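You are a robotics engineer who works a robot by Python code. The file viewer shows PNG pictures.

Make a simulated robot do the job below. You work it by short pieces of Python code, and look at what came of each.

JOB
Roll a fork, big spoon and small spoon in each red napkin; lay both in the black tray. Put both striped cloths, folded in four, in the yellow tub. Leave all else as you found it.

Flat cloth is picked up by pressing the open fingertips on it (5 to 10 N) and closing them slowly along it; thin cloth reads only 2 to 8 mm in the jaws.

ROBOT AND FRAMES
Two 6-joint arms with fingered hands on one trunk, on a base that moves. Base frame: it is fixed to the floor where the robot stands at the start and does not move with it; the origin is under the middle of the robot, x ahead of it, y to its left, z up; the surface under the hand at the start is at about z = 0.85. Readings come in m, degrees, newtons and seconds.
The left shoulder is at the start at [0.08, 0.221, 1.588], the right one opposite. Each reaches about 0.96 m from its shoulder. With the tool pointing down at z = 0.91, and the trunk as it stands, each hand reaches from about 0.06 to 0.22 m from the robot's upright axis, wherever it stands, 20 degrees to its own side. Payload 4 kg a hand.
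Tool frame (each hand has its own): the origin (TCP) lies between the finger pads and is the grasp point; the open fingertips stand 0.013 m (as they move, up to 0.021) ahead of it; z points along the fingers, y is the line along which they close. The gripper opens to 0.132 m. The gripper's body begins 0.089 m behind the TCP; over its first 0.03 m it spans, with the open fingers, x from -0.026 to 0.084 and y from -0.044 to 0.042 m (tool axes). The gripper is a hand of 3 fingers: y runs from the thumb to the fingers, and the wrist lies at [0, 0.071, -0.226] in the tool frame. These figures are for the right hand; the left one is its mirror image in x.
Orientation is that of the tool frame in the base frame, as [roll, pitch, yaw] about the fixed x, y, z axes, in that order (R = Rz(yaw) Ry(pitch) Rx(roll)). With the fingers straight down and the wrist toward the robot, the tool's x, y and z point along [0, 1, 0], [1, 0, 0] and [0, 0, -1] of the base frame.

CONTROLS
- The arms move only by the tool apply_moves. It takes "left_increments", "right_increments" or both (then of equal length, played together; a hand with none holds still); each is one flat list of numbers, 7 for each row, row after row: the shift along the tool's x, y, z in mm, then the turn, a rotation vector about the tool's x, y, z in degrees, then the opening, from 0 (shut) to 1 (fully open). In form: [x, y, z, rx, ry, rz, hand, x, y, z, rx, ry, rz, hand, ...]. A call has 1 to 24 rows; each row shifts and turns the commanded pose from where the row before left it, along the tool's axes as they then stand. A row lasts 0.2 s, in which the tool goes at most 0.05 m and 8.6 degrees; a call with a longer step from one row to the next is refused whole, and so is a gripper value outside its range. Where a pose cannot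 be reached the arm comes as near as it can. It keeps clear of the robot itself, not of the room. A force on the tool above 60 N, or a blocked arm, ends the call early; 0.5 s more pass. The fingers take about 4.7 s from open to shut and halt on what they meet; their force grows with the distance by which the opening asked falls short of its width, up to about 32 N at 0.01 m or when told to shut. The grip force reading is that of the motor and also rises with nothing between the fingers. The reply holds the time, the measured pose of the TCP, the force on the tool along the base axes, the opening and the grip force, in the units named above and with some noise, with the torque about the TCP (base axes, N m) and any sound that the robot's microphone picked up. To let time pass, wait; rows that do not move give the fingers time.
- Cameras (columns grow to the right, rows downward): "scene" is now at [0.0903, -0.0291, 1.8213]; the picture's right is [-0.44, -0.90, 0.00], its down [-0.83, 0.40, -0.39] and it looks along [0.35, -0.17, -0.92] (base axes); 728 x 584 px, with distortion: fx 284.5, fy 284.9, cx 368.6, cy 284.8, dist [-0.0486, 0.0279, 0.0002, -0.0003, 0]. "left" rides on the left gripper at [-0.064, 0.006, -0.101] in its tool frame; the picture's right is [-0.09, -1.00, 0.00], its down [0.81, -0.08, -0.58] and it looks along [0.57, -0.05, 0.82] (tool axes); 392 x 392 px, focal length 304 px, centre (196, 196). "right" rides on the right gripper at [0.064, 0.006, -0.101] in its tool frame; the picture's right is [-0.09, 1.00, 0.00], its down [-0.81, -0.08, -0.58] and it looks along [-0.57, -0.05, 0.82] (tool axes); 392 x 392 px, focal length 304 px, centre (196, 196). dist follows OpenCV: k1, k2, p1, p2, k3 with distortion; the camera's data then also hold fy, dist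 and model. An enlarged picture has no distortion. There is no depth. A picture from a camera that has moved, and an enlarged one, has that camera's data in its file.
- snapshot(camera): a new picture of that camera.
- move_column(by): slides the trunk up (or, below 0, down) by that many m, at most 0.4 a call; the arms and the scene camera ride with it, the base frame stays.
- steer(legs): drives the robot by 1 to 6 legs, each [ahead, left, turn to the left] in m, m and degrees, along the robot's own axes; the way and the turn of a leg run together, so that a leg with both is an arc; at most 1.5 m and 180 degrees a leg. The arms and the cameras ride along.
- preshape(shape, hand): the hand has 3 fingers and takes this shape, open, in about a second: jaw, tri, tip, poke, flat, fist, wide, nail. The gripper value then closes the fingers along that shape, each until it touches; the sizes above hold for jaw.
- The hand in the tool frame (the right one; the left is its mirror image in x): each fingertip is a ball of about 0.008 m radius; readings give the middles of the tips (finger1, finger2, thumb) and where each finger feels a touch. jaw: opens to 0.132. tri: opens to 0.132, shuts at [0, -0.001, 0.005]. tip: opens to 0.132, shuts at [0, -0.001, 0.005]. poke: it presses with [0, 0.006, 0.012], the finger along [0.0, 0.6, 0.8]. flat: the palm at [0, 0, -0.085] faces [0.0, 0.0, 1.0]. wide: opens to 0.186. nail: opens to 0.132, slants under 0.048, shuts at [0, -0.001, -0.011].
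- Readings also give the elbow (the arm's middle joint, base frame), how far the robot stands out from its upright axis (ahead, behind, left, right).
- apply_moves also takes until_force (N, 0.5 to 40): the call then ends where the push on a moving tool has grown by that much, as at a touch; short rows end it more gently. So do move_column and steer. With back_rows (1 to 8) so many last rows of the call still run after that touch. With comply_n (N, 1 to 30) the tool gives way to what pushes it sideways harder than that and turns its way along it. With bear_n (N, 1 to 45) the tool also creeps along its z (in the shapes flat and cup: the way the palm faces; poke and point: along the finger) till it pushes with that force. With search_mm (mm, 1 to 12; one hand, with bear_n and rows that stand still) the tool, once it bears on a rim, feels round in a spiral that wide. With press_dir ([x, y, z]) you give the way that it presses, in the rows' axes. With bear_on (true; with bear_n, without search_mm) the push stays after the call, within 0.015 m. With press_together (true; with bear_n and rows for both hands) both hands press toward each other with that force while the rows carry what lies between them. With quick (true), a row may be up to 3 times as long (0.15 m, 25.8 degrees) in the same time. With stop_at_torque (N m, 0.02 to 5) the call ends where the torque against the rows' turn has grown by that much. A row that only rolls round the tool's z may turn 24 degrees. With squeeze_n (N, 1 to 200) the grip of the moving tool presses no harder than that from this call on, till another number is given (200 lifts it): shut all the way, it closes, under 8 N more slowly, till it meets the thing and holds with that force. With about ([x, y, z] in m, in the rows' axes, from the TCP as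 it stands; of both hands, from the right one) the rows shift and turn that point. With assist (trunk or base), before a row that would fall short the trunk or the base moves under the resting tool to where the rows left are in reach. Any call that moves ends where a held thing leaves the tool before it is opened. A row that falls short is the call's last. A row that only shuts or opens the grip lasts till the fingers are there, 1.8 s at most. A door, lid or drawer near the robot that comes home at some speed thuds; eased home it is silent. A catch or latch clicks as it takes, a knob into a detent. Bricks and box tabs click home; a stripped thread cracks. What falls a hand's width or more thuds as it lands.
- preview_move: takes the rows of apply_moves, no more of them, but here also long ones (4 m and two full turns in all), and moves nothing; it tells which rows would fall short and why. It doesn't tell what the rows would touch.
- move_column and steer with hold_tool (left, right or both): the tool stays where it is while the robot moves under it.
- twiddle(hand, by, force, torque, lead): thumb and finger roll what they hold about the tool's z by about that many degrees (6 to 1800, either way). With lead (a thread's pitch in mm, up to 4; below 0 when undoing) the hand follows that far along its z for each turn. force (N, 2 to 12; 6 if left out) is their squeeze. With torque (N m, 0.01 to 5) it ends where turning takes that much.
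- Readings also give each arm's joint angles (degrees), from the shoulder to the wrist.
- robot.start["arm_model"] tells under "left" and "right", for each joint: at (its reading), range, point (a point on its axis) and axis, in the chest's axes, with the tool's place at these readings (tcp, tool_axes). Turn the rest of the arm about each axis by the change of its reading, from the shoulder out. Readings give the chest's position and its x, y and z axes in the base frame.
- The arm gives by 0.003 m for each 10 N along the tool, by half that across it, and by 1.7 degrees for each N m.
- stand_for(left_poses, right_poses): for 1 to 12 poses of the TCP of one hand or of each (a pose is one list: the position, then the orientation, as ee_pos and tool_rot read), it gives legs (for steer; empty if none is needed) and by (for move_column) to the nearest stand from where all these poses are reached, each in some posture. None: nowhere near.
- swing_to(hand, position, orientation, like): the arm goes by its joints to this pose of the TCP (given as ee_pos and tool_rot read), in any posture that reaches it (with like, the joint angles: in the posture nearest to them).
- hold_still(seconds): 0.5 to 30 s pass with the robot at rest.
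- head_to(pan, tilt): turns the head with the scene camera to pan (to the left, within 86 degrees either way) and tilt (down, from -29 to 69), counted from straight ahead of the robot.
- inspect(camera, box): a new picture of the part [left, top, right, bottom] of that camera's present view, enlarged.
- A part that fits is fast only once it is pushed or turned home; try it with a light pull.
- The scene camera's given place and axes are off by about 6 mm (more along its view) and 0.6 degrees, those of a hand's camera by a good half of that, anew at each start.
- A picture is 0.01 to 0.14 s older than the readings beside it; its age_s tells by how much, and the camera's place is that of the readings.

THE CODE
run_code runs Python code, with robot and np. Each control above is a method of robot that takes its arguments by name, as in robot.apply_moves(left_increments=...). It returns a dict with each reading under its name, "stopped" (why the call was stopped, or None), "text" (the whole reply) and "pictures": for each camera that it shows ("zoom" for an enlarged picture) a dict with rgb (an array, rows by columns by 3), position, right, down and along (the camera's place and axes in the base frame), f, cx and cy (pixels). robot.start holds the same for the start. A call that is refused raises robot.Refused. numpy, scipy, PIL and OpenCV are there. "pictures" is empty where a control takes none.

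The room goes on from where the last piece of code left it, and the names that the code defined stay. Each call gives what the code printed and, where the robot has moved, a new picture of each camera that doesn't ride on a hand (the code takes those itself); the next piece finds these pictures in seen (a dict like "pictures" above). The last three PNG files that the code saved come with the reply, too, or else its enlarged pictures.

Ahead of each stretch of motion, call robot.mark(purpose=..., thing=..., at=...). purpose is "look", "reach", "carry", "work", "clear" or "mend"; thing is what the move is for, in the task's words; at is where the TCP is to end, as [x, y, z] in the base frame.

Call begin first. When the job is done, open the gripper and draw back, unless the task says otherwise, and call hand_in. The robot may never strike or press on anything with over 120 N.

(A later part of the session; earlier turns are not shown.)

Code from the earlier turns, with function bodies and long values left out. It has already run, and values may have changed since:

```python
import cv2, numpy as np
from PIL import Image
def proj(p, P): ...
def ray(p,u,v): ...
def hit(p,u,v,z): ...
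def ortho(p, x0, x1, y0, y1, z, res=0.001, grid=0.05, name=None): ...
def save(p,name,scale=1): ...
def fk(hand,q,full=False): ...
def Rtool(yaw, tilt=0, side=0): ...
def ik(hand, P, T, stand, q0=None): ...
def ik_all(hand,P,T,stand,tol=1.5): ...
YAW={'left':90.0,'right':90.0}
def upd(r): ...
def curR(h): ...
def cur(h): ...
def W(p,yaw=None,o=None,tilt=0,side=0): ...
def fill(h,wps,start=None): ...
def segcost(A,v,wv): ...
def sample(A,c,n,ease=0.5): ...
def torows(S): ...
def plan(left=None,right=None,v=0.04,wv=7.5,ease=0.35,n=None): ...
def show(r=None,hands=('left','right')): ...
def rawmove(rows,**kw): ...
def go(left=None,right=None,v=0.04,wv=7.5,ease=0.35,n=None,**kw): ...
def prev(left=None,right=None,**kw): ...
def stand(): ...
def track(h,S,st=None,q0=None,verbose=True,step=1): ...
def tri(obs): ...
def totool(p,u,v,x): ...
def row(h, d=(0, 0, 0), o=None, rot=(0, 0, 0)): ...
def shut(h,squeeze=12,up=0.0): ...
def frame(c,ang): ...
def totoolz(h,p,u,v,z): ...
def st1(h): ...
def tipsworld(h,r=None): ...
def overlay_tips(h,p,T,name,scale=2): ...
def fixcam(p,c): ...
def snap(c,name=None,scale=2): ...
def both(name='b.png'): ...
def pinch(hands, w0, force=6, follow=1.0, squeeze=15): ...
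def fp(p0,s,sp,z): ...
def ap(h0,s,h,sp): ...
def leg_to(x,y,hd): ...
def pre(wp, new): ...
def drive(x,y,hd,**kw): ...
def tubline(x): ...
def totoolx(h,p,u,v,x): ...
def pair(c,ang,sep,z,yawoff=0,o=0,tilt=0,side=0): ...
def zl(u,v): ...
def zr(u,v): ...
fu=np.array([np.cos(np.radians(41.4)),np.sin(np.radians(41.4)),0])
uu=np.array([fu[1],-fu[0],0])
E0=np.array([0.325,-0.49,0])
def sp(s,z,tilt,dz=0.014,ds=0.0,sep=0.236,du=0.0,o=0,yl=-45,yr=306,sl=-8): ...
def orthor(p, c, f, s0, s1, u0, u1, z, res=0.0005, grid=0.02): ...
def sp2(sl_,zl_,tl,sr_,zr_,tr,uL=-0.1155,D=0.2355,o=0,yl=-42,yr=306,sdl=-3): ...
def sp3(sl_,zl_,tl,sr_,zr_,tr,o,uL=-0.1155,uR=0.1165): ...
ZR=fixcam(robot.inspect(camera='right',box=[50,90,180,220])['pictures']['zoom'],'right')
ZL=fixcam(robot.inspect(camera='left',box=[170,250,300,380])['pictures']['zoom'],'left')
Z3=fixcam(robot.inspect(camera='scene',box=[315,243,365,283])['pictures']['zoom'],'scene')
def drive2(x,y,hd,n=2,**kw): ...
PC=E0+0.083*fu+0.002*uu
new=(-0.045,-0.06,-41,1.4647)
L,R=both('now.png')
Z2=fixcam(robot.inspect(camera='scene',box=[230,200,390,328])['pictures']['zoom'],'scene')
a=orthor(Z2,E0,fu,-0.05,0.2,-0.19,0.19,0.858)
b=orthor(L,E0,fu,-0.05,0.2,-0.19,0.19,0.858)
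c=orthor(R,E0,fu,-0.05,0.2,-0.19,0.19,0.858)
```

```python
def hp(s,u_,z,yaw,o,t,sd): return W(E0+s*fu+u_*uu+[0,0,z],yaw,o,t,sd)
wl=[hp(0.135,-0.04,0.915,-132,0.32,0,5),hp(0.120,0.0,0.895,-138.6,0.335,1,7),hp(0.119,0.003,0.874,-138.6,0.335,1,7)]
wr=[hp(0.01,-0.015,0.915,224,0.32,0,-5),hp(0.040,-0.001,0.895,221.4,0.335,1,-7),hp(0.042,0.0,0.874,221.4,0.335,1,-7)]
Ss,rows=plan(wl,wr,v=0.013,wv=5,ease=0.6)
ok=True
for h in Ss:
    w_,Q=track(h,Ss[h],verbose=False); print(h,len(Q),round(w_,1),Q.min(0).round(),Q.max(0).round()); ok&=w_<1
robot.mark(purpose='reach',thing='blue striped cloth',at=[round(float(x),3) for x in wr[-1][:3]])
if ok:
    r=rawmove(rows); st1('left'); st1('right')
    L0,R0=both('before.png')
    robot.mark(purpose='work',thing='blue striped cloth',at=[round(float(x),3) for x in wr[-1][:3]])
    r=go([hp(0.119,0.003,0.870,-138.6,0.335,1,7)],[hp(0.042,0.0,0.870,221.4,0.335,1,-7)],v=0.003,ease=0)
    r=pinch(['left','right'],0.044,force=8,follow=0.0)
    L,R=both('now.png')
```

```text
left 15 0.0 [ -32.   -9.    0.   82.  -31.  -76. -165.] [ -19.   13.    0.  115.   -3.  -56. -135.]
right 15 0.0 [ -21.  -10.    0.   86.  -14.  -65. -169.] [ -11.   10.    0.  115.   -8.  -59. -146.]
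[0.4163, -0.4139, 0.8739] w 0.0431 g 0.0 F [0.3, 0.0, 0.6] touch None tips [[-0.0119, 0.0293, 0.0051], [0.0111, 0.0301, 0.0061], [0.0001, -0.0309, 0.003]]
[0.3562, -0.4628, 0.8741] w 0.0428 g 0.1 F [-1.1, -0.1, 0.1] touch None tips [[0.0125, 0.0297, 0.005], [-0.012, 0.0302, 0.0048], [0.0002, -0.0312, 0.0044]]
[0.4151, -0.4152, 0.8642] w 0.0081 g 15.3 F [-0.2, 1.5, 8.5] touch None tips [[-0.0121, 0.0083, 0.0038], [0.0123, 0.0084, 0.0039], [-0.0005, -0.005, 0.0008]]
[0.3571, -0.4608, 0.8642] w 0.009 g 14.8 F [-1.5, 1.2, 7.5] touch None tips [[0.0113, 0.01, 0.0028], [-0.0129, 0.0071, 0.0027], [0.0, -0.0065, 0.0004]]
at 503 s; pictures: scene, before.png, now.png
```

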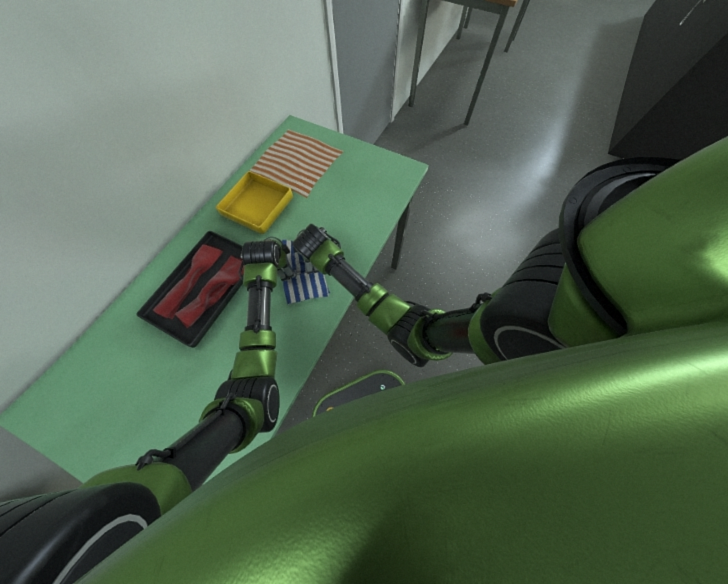

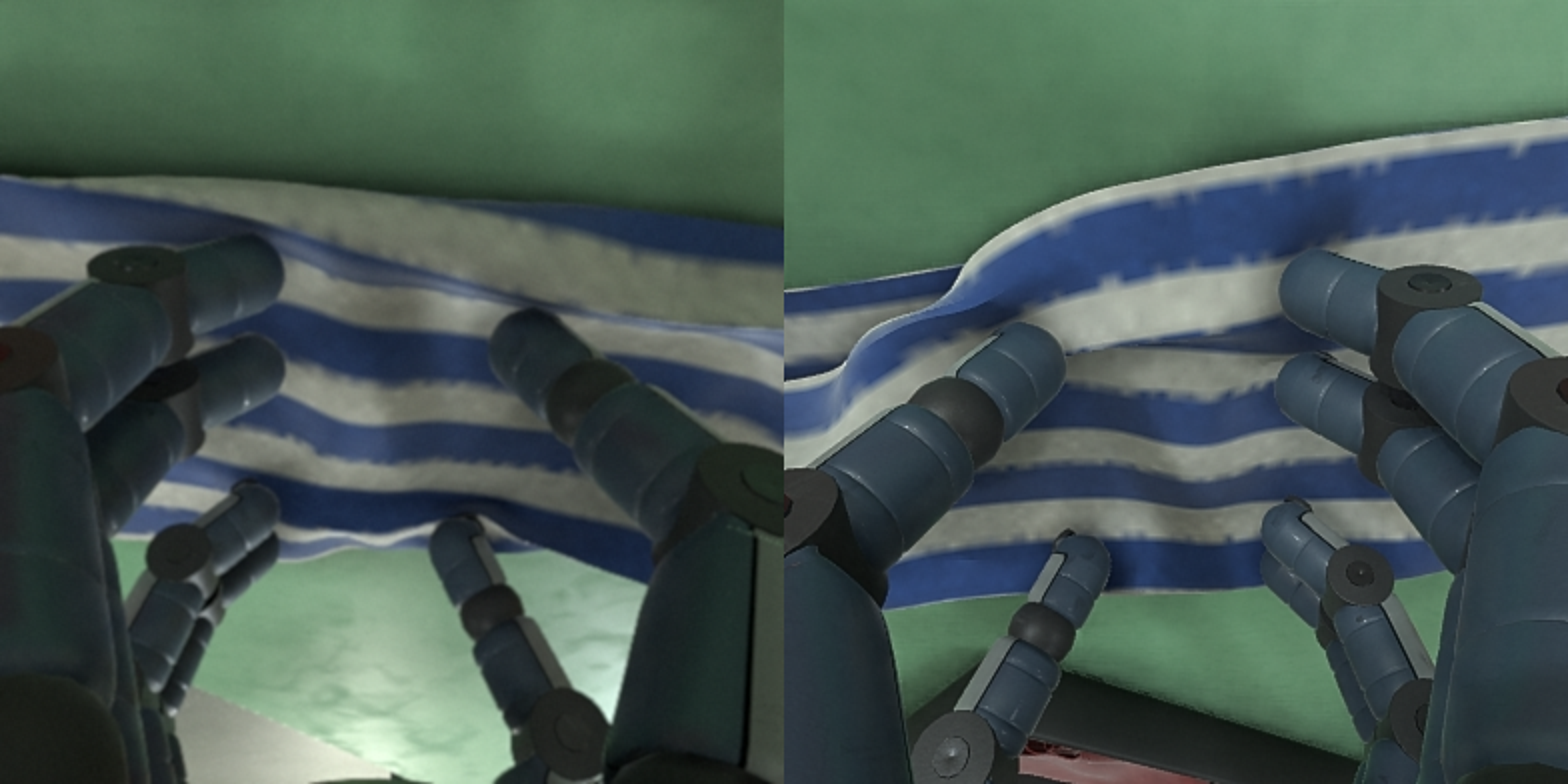

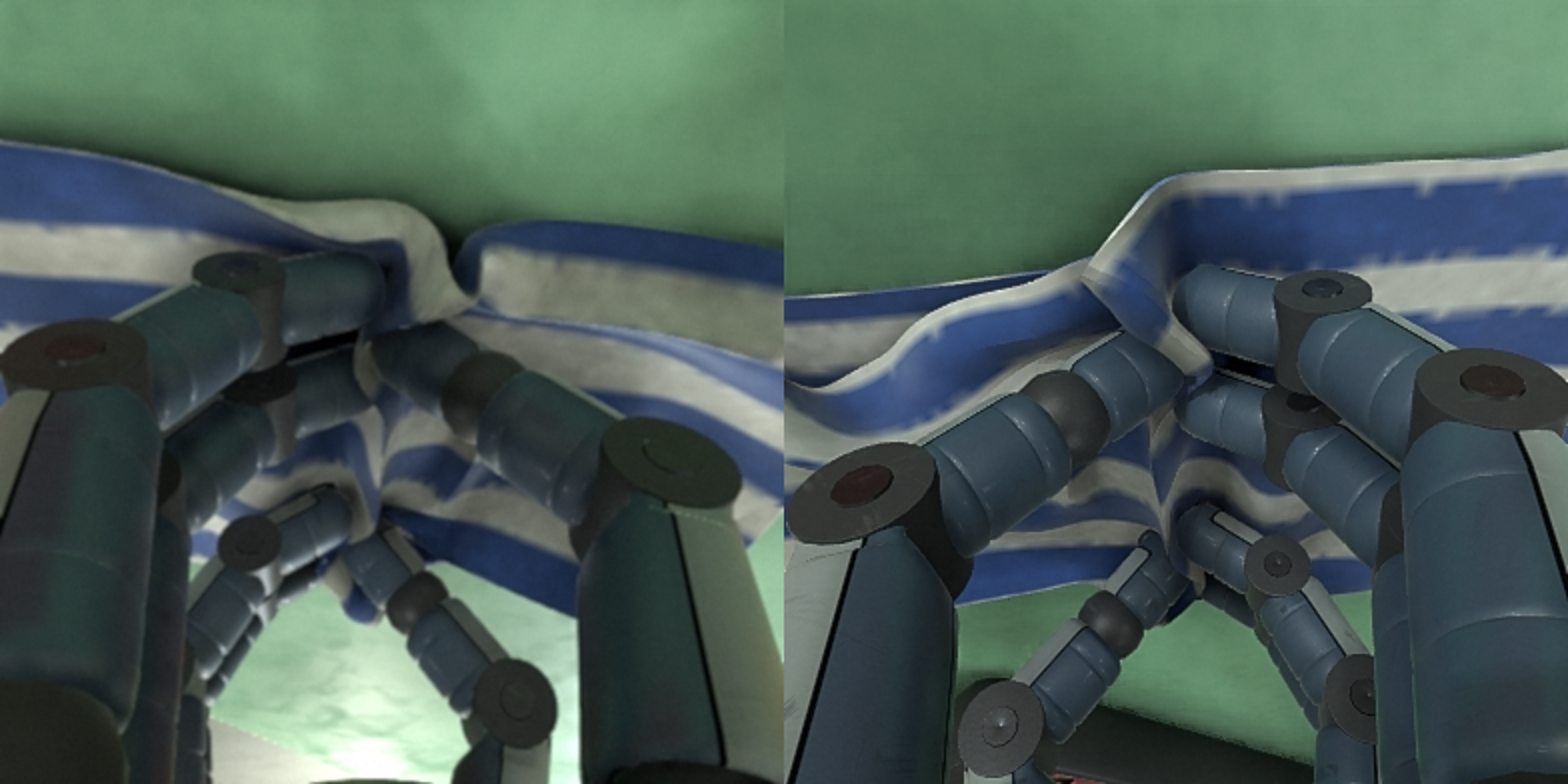

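```python
def liftboth(dz,n,d=(0,0)):
    t=np.arange(n+1)/n; t=t-0.4*np.sin(2*np.pi*t)/(2*np.pi); st=np.diff(t)
    return rawmove({h:np.array([row(h,(d[0]*k,d[1]*k,dz*k)) for k in st]) for h in ('left','right')})
robot.mark(purpose='work',thing='blue striped cloth',at=[0.357,-0.462,1.03])
r=liftboth(0.075,8); st1('left'); st1('right')
L,R=both('now.png')
Z2=fixcam(robot.inspect(camera='scene',box=[250,215,370,311])['pictures']['zoom'],'scene'); save(Z2,'z.png',1)
```

```text
[0.4152, -0.4146, 0.935] w 0.0037 g 15.2 F [-0.4, -1.0, -0.1] touch None tips [[-0.0119, 0.0093, 0.0047], [0.0121, 0.0073, 0.0035], [0.0001, -0.0049, 0.0019]]
[0.3575, -0.461, 0.935] w 0.0077 g 15.0 F [-0.2, 0.7, -0.5] touch None tips [[0.0117, 0.0083, 0.0031], [-0.0123, 0.0075, 0.0032], [0.0, -0.0065, 0.0004]]
at 505 s; pictures: scene, now.png, z.png
```

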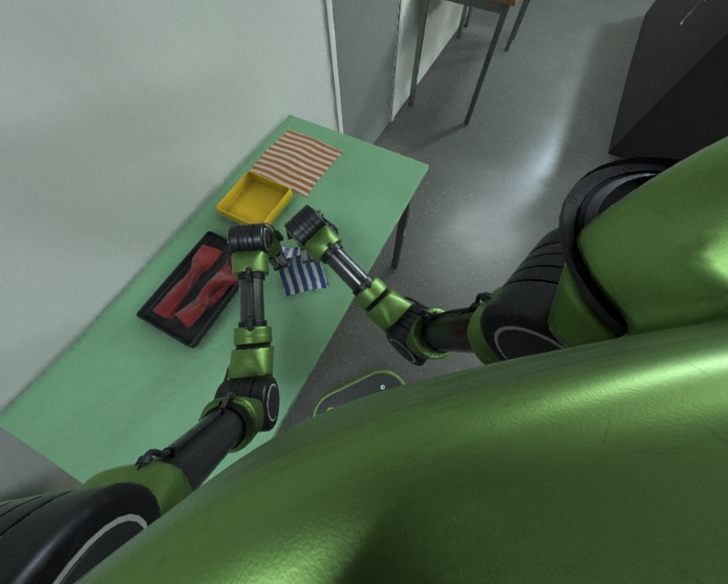

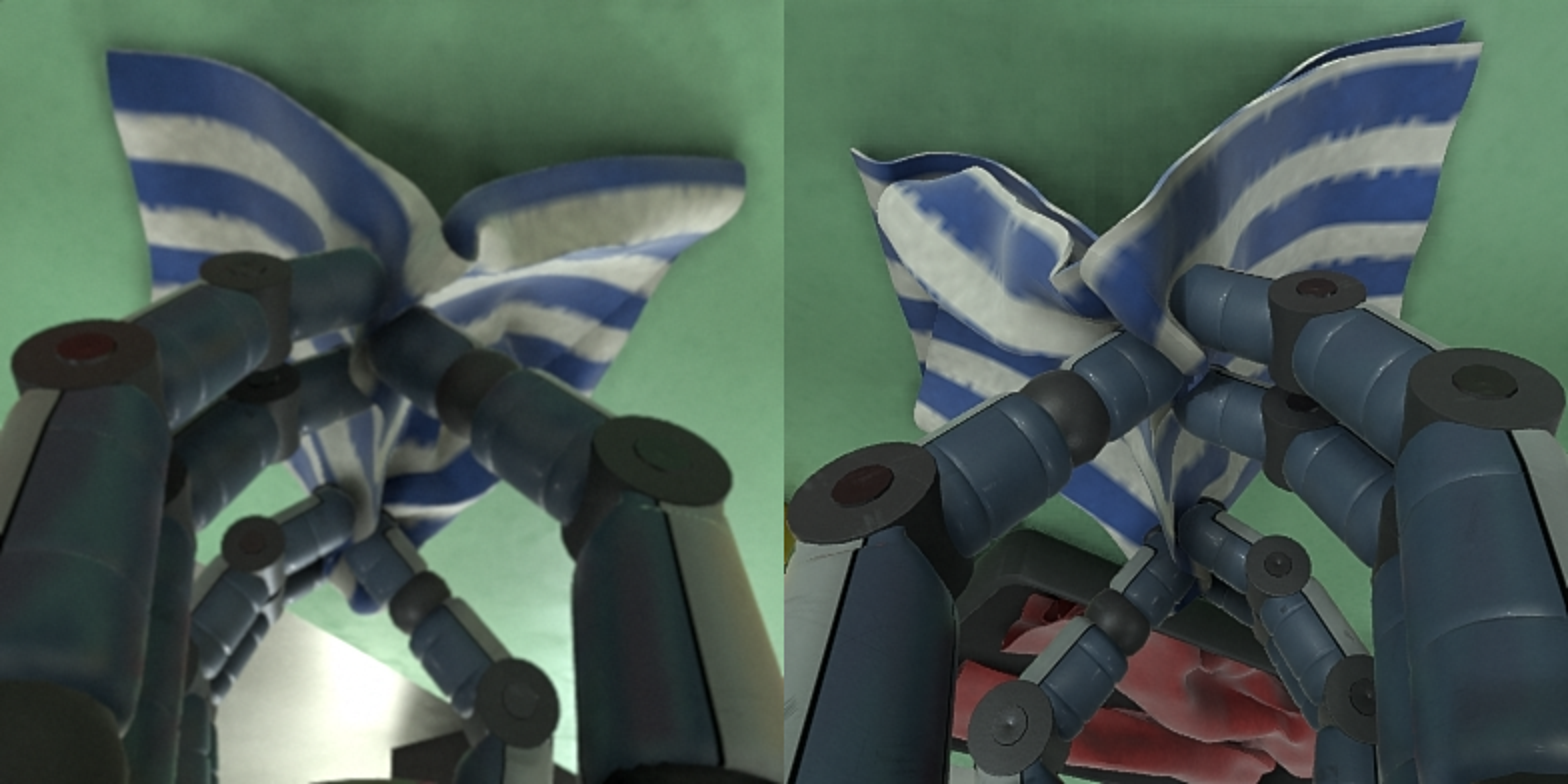

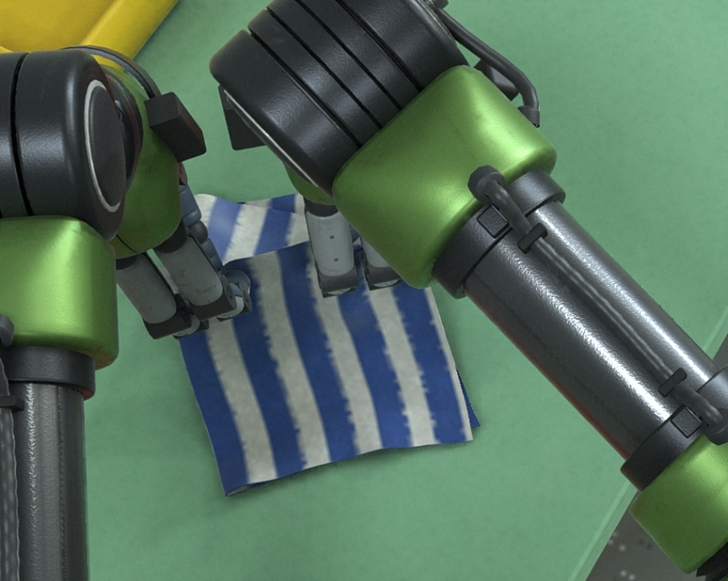

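```python
l,r_=cur('left'),cur('right'); SEP=float(np.linalg.norm(l[:2]-r_[:2])); ang0=float(np.degrees(np.arctan2(*(r_[:2]-l[:2])[::-1]))); c0=(l[:2]+r_[:2])/2; print(SEP,ang0,c0)
P=[pair(c0+[-0.002,0.005],ang0+1,SEP,1.0,0,0,1,7),pair((0.372,-0.385),-135,SEP,1.03,0,0,1,7),pair((0.352,-0.31),-130.5,SEP,1.035,0,0,1,7)]
Ss,rows=plan([p[0] for p in P],[p[1] for p in P],v=0.014)
ok=True
for h in Ss:
    w_,Q=track(h,Ss[h],verbose=False); print(h,len(Q),round(w_,1),Q.min(0).round(),Q.max(0).round()); ok&=w_<1
if ok:
    r=rawmove(rows); st1('left'); st1('right')
    L,R=both('now.png')
    Z2=fixcam(robot.inspect(camera='scene',box=[240,240,360,336])['pictures']['zoom'],'scene'); save(Z2,'z.png',1)
```

```text
0.0740422176869386 -141.19517004460323 [ 0.3863 -0.4378]
left 16 0.0 [ -20.   -1.    0.   91.   -5.  -87. -167.] [ -16.   15.    0.  127.   -1.  -65. -162.]
right 16 0.0 [ -35.    7.    0.   95.  -16.  -88. -151.] [ -21.   13.    0.  117.  -13.  -69. -148.]
[0.3759, -0.2818, 1.0356] w 0.0037 g 15.4 F [-0.4, -2.2, 0.0] touch None tips [[-0.0119, 0.0093, 0.0047], [0.0121, 0.0073, 0.0035], [0.0001, -0.0049, 0.0019]]
[0.3281, -0.3387, 1.0353] w 0.0077 g 14.9 F [-0.2, 1.1, 0.0] touch None tips [[0.0117, 0.0083, 0.0031], [-0.0117, 0.0082, 0.003], [0.0, -0.0065, 0.0004]]
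at 510 s; pictures: scene, now.png, z.png
```

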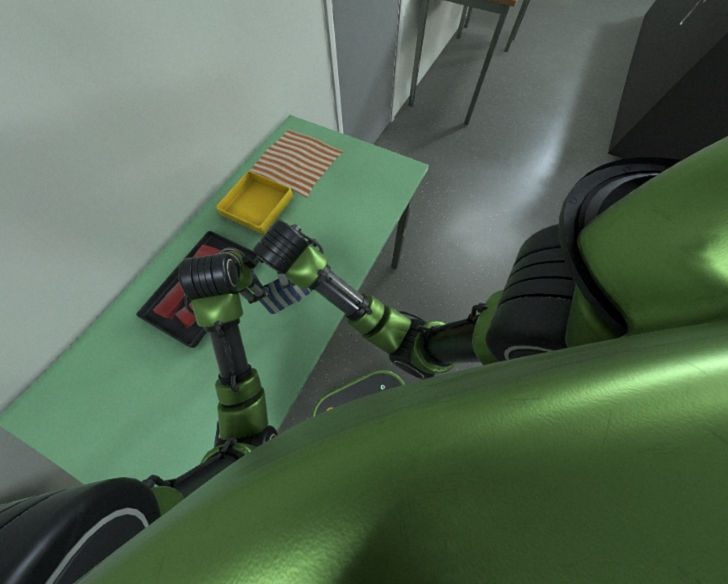

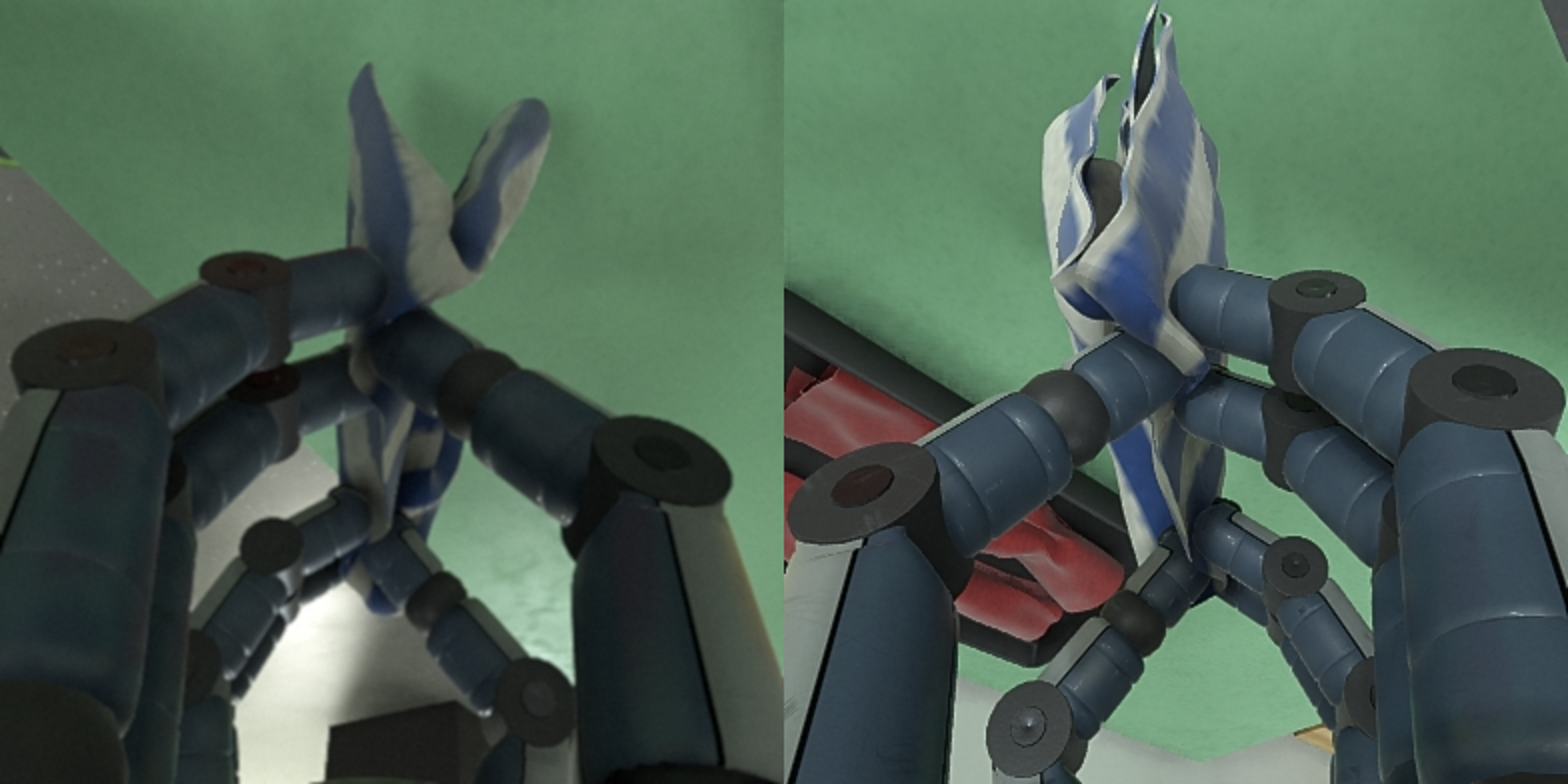

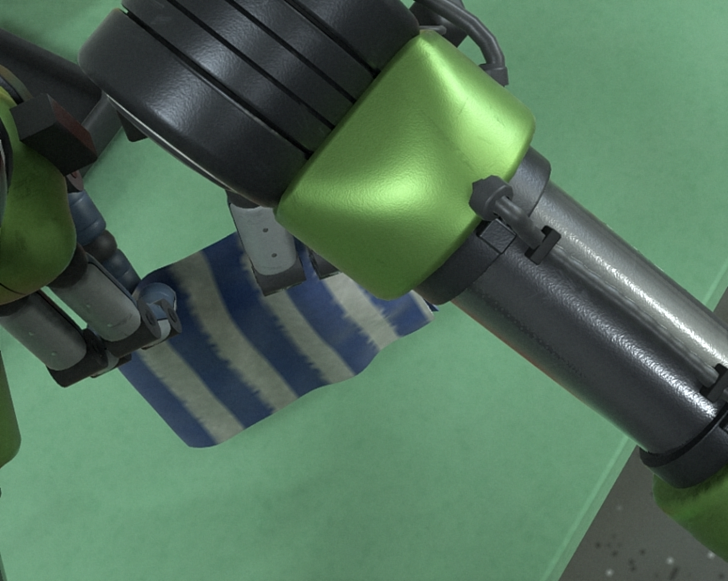

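```python
new=(0.0,-0.565,-4.5,1.4647)
for x,z,t in [(0.57,0.99,2),(0.718,0.876,7)]:
    l,r_=pair((x,tubline(x)),-94.5,0.073,z,0,0,t,7); track('left',[l],st=new); track('right',[r_],st=new)
robot.mark(purpose='carry',thing='blue striped cloth',at=[0.46,-0.63,1.035])
ud=(cur('right')[:3]-cur('left')[:3]); ud/=np.linalg.norm(ud)
r=rawmove({'right':np.array([row('right',-0.0012*ud)])})
r=drive2(*new[:3])
L,R=both('now.png')
Z2=fixcam(robot.inspect(camera='scene',box=[215,200,365,320])['pictures']['zoom'],'scene'); save(Z2,'z.png',1)
```

```text
[  0.573  -0.568   0.99  -94.5     2.      7.   ] [ -19.   14.  101.   -7.  -76. -159.] 0.0
[  0.567  -0.641   0.99  265.5     2.     -7.   ] [ -21.   14.  100.   -8.  -76. -157.] 0.0
[  0.721  -0.579   0.876 -94.5     7.      7.   ] [ -14.   45.   31.   -4.  -43. -161.] 0.0
[  0.715  -0.652   0.876 265.5     7.     -7.   ] [ -15.   46.   28.   -5.  -41. -159.] 0.0
t 514.1 stopped: None | base [-0.0064, -0.5623, -5.0] chest z 1.4647
  left [ 0.4675 -0.5049  1.0353] [-94.7   0.9   7.1] w 0.0034 g 15.4 F [0.3, -0.2, 0.1] q [-15.8, -1.6, 0.0, 127.9, -4.8, -86.9, -162.7]
  right [ 0.4625 -0.5776  1.0353] [265.6   1.1  -7.2] w 0.0071 g 14.8 F [-1.5, 0.3, 0.4] q [-35.3, 7.2, 0.0, 117.6, -16.4, -88.4, -147.4]
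at 515 s; pictures: scene, now.png, z.png
```

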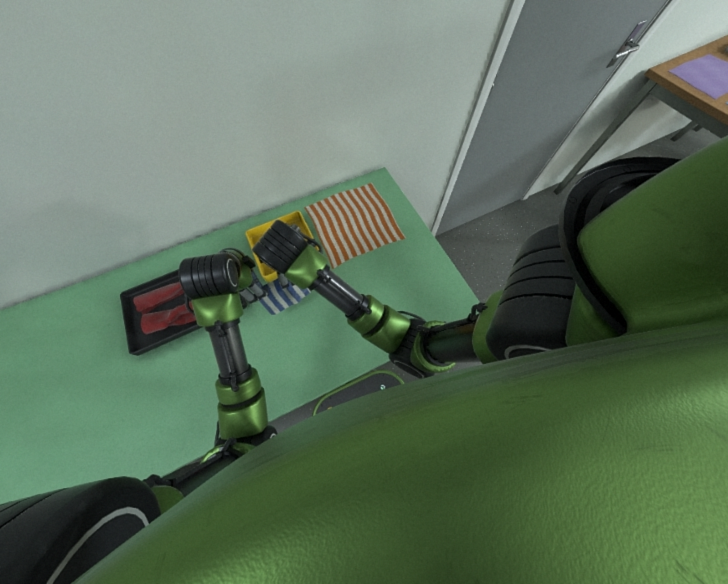

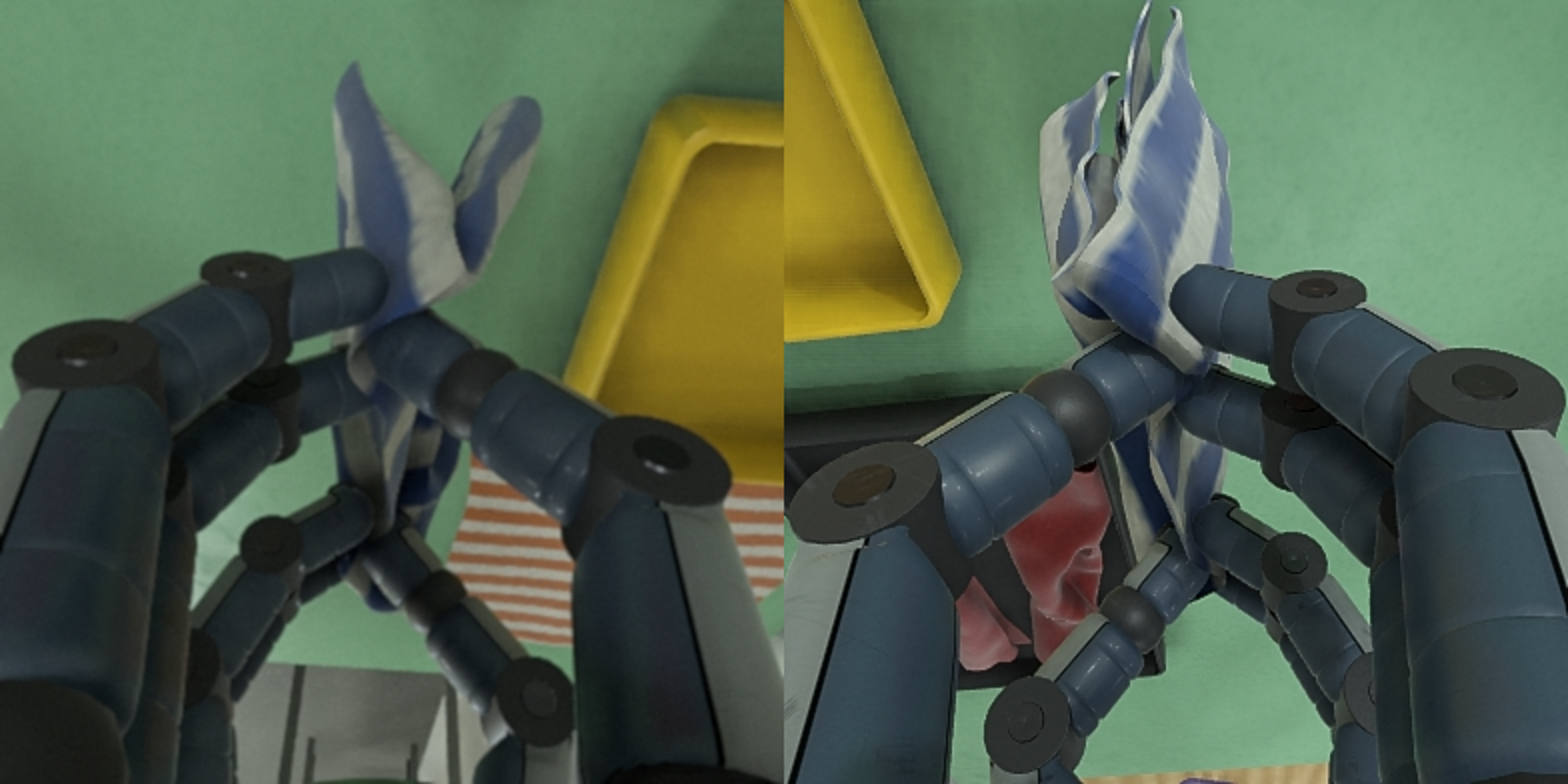

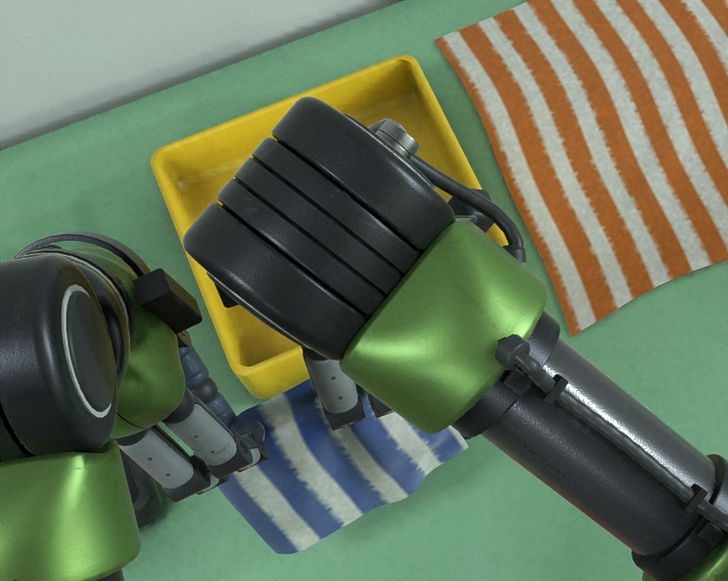

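```python
a=ortho(Z2,0.52,0.80,-0.75,-0.47,0.895,res=0.0005,grid=0.02); b=ortho(L,0.52,0.80,-0.75,-0.47,0.895,res=0.0005,grid=0.02); c=ortho(R,0.52,0.80,-0.75,-0.47,0.895,res=0.0005,grid=0.02)
Image.fromarray(np.hstack([a,b,c])).save('o.png')
print(tri([(L,355/2,62/2),(Z2,283,553)])); print(tri([(R,(1174-784)/2,8/2),(Z2,466,447)]))
for z in (0.90,0.91): print(hit(L,530/2,98/2,z).round(3),hit(R,(1118-784)/2,72/2,z).round(3))
```

```text
(array([ 0.4485, -0.487 ,  0.8861]), [array([-1.5, -2.4]), array([ 1.4, -2.8])])
(array([ 0.4501, -0.6124,  0.8946]), [array([ 0.9, -4.3]), array([-3.9,  0.2])])
[ 0.512 -0.496  0.9  ] [ 0.473 -0.596  0.9  ]
[ 0.51  -0.493  0.91 ] [ 0.472 -0.598  0.91 ]
at 515 s; pictures: o.png
```

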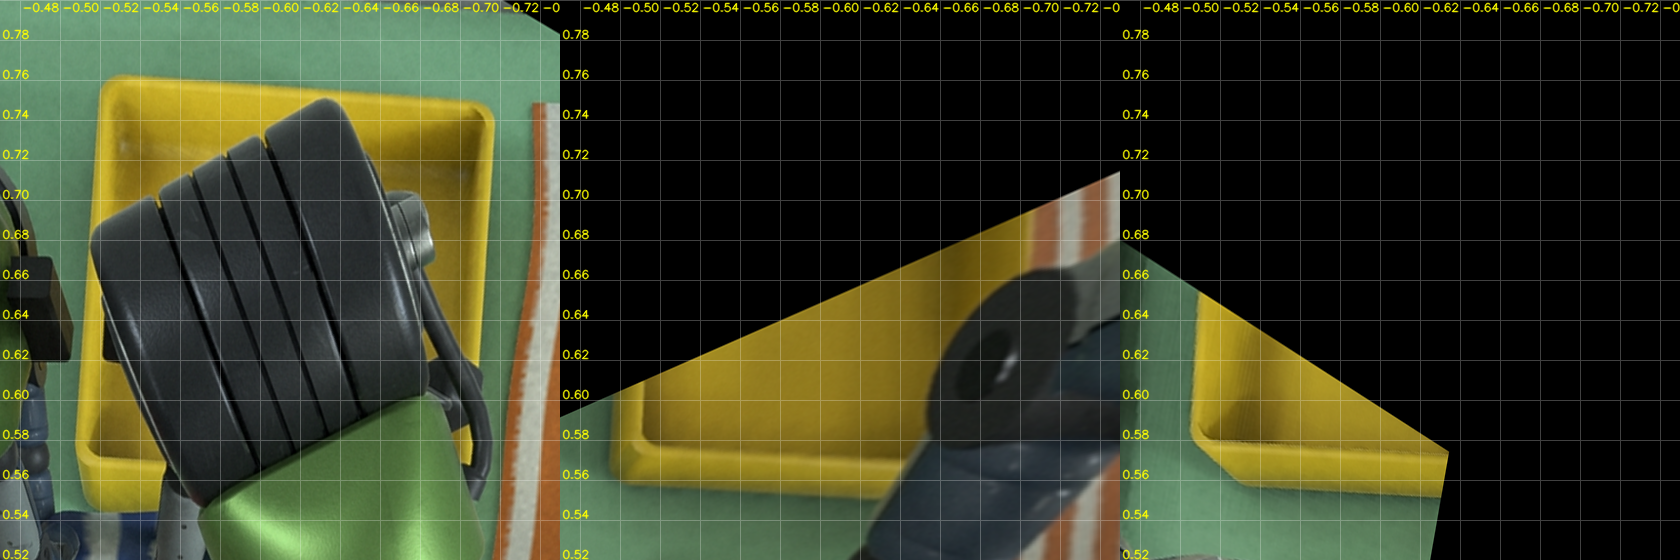

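```python
l,r_=cur('left'),cur('right'); SEP=float(np.linalg.norm(l[:2]-r_[:2])); print(SEP)
P=[pair((x,tubline(x)+dy),-94.5,SEP,z,0,0,t,7) for x,z,t,dy in [(0.505,1.025,1,0.018),(0.565,0.992,2,0.007),(0.62,0.955,4,0.007),(0.668,0.918,6,0.007),(0.70,0.892,7,0.007)]]
Ss,rows=plan([p[0] for p in P],[p[1] for p in P],v=0.0135)
ok=True
for h in Ss:
    w_,Q=track(h,Ss[h],verbose=False); print(h,len(Q),round(w_,1),Q.min(0).round(),Q.max(0).round()); ok&=w_<1
robot.mark(purpose='carry',thing='blue striped cloth',at=[0.715,-0.645,0.877])
if ok:
    r=rawmove(rows); st1('left'); st1('right')
    L,R=both('now.png')
    Z2=fixcam(robot.inspect(camera='scene',box=[225,190,345,286])['pictures']['zoom'],'scene'); save(Z2,'z.png',1)
```

```text
0.07287173663362222
left 23 0.0 [ -20.   -1.    0.   46.   -8.  -87. -162.] [ -13.   38.    0.  127.   -3.  -51. -159.]
right 23 0.0 [ -34.    7.    0.   40.  -15.  -88. -159.] [ -17.   41.    0.  117.   -5.  -49. -148.]
[0.7027, -0.5698, 0.8923] w 0.0034 g 14.6 F [0.0, -0.6, 0.4] touch None tips [[-0.0119, 0.0093, 0.0047], [0.0121, 0.0073, 0.0035], [0.0005, -0.0044, 0.0024]]
[0.6968, -0.6431, 0.892] w 0.0071 g 14.2 F [-1.2, 0.7, -0.8] touch None tips [[0.0117, 0.0083, 0.0031], [-0.013, 0.0071, 0.0035], [-0.0003, -0.0049, 0.0011]]
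at 520 s; pictures: scene, now.png, z.png
```

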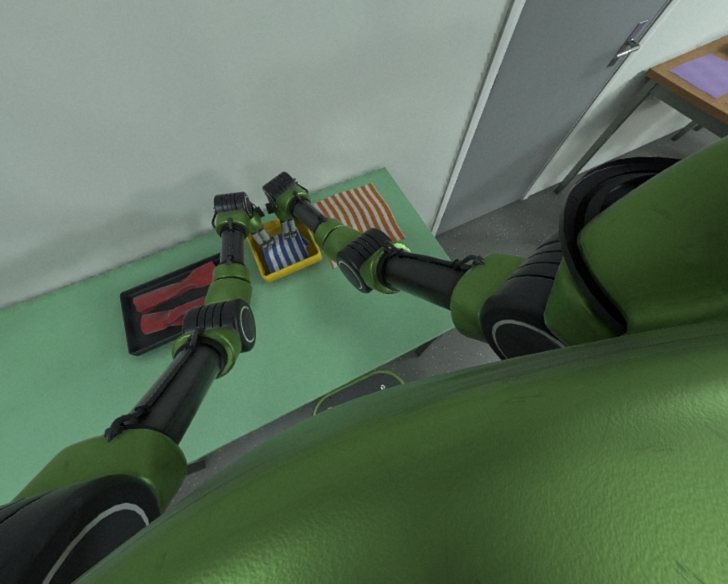

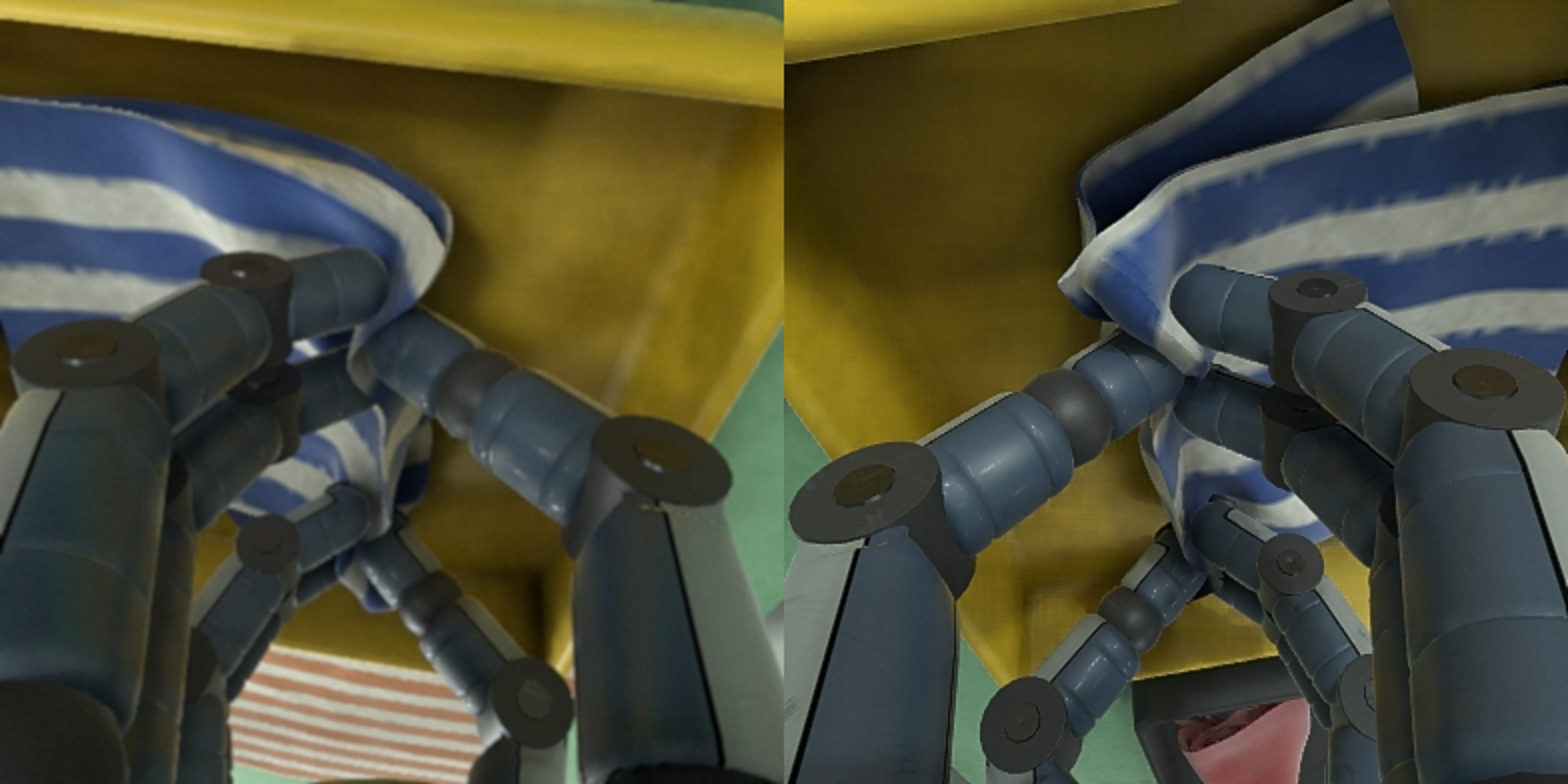

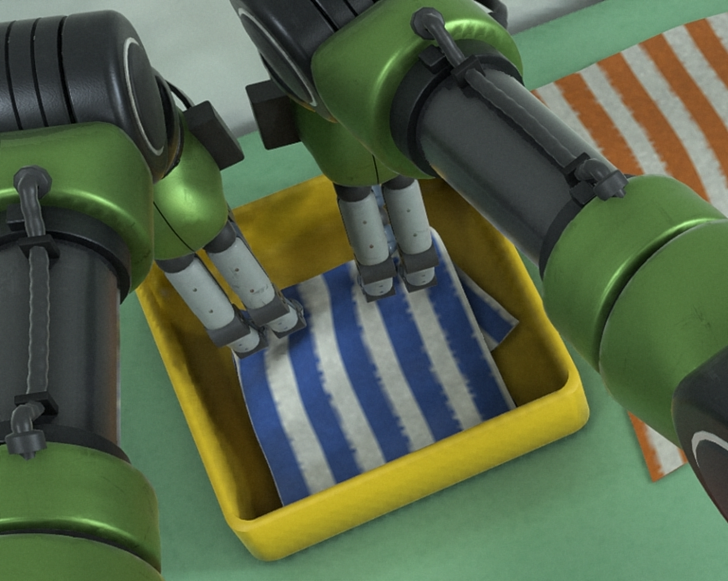

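```python
a=ortho(Z2,0.55,0.78,-0.73,-0.50,0.858,res=0.0004,grid=0.02); b=ortho(L,0.55,0.78,-0.73,-0.50,0.858,res=0.0004,grid=0.02); c=ortho(R,0.55,0.78,-0.73,-0.50,0.858,res=0.0004,grid=0.02)
Image.fromarray(np.hstack([a,b,c])).save('o.png')
ZR=fixcam(robot.inspect(camera='right',box=[120,0,392,200])['pictures']['zoom'],'right'); Image.fromarray(ZR['rgb']).resize((1000,1000),Image.BICUBIC).save('z.png')
```

```text
at 520 s; pictures: o.png, z.png
```

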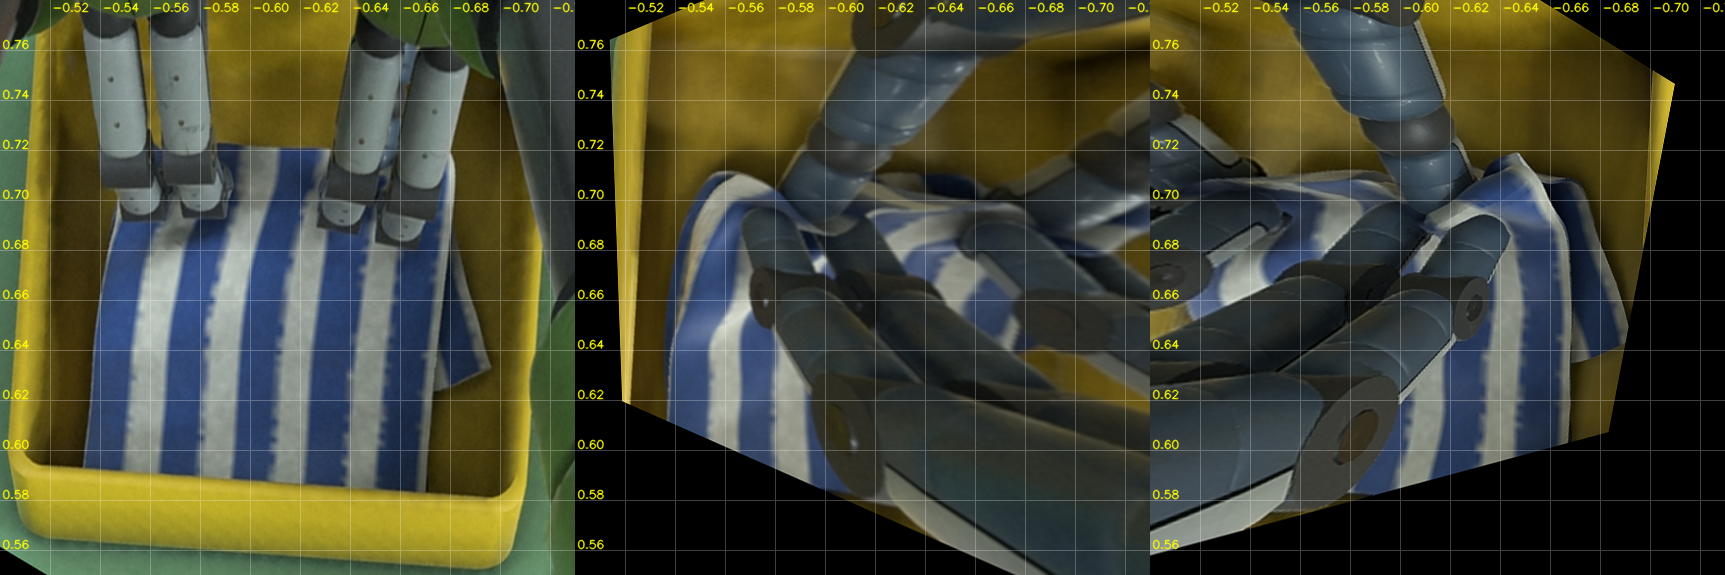

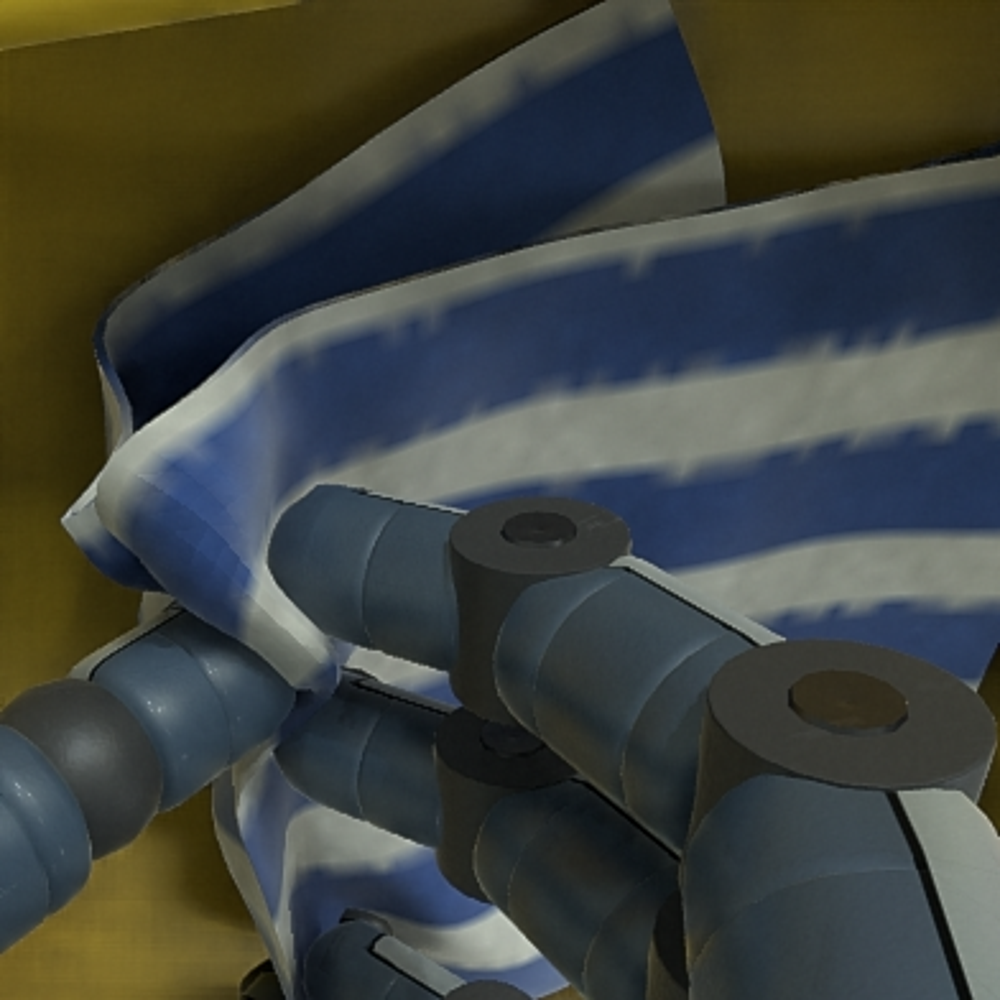

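```python
P=[pair((x,tubline(x)+dy),-94.5,SEP,z,0,0,t,7) for x,z,t,dy in [(0.711,0.879,7,0.006),(0.725,0.874,6,0.005)]]
Ss,rows=plan([p[0] for p in P],[p[1] for p in P],v=0.005)
ok=True
for h in Ss:
    w_,Q=track(h,Ss[h],verbose=False); print(h,len(Q),round(w_,1),Q.min(0).round(),Q.max(0).round()); ok&=w_<1
if ok:
    r=rawmove(rows,until_force=4); st1('left'); st1('right')
    L,R=both('now.png')
    Z2=fixcam(robot.inspect(camera='scene',box=[225,190,345,286])['pictures']['zoom'],'scene'); save(Z2,'z.png',1)
    a=ortho(Z2,0.55,0.78,-0.73,-0.50,0.858,res=0.0004,grid=0.02); b=ortho(L,0.55,0.78,-0.73,-0.50,0.858,res=0.0004,grid=0.02); c=ortho(R,0.55,0.78,-0.73,-0.50,0.858,res=0.0004,grid=0.02)
    Image.fromarray(np.hstack([a,b,c])).save('o.png')
```

```text
left 8 0.0 [ -13.   38.    0.   23.   -4.  -51. -162.] [ -13.   49.    0.   46.   -3.  -37. -161.]
right 8 3.3 [ -17.   41.    0.   12.   -6.  -49. -159.] [ -16.   54.    0.   41.   -4.  -31. -157.]
at 520 s; pictures: none, as the robot has not moved
```

```python
P=[pair((x,tubline(x)+dy),-94.5,SEP,z,0,0,t,7) for x,z,t,dy in [(0.711,0.879,5,0.006),(0.725,0.874,2,0.005)]]
Ss,rows=plan([p[0] for p in P],[p[1] for p in P],v=0.005)
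ok=True
for h in Ss:
    w_,Q=track(h,Ss[h],verbose=False); print(h,len(Q),round(w_,1),Q.min(0).round(),Q.max(0).round()); ok&=w_<1
if ok:
    r=rawmove(rows,until_force=4); st1('left'); st1('right')
    L,R=both('now.png')
    Z2=fixcam(robot.inspect(camera='scene',box=[225,190,345,286])['pictures']['zoom'],'scene'); save(Z2,'z.png',1)
    a=ortho(Z2,0.55,0.78,-0.73,-0.50,0.858,res=0.0004,grid=0.02); b=ortho(L,0.55,0.78,-0.73,-0.50,0.858,res=0.0004,grid=0.02); c=ortho(R,0.55,0.78,-0.73,-0.50,0.858,res=0.0004,grid=0.02)
    Image.fromarray(np.hstack([a,b,c])).save('o.png')
```

```text
left 8 0.0 [ -14.   38.    0.   35.   -5.  -51. -162.] [ -13.   42.    0.   46.   -3.  -39. -160.]
right 8 0.0 [ -17.   41.    0.   28.   -8.  -49. -159.] [ -16.   46.    0.   41.   -4.  -36. -157.]
[0.7273, -0.5754, 0.8742] w 0.0034 g 14.8 F [-0.3, 0.0, 2.7] touch None tips [[-0.0119, 0.0093, 0.0047], [0.0121, 0.0073, 0.0035], [0.0001, -0.0049, 0.002]]
[0.7226, -0.6475, 0.8743] w 0.0071 g 14.8 F [-1.6, 0.3, 1.0] touch None tips [[0.0117, 0.0083, 0.0031], [-0.013, 0.0071, 0.0035], [-0.0003, -0.0049, 0.0011]]
at 523 s; pictures: scene, now.png, z.png, o.png
```

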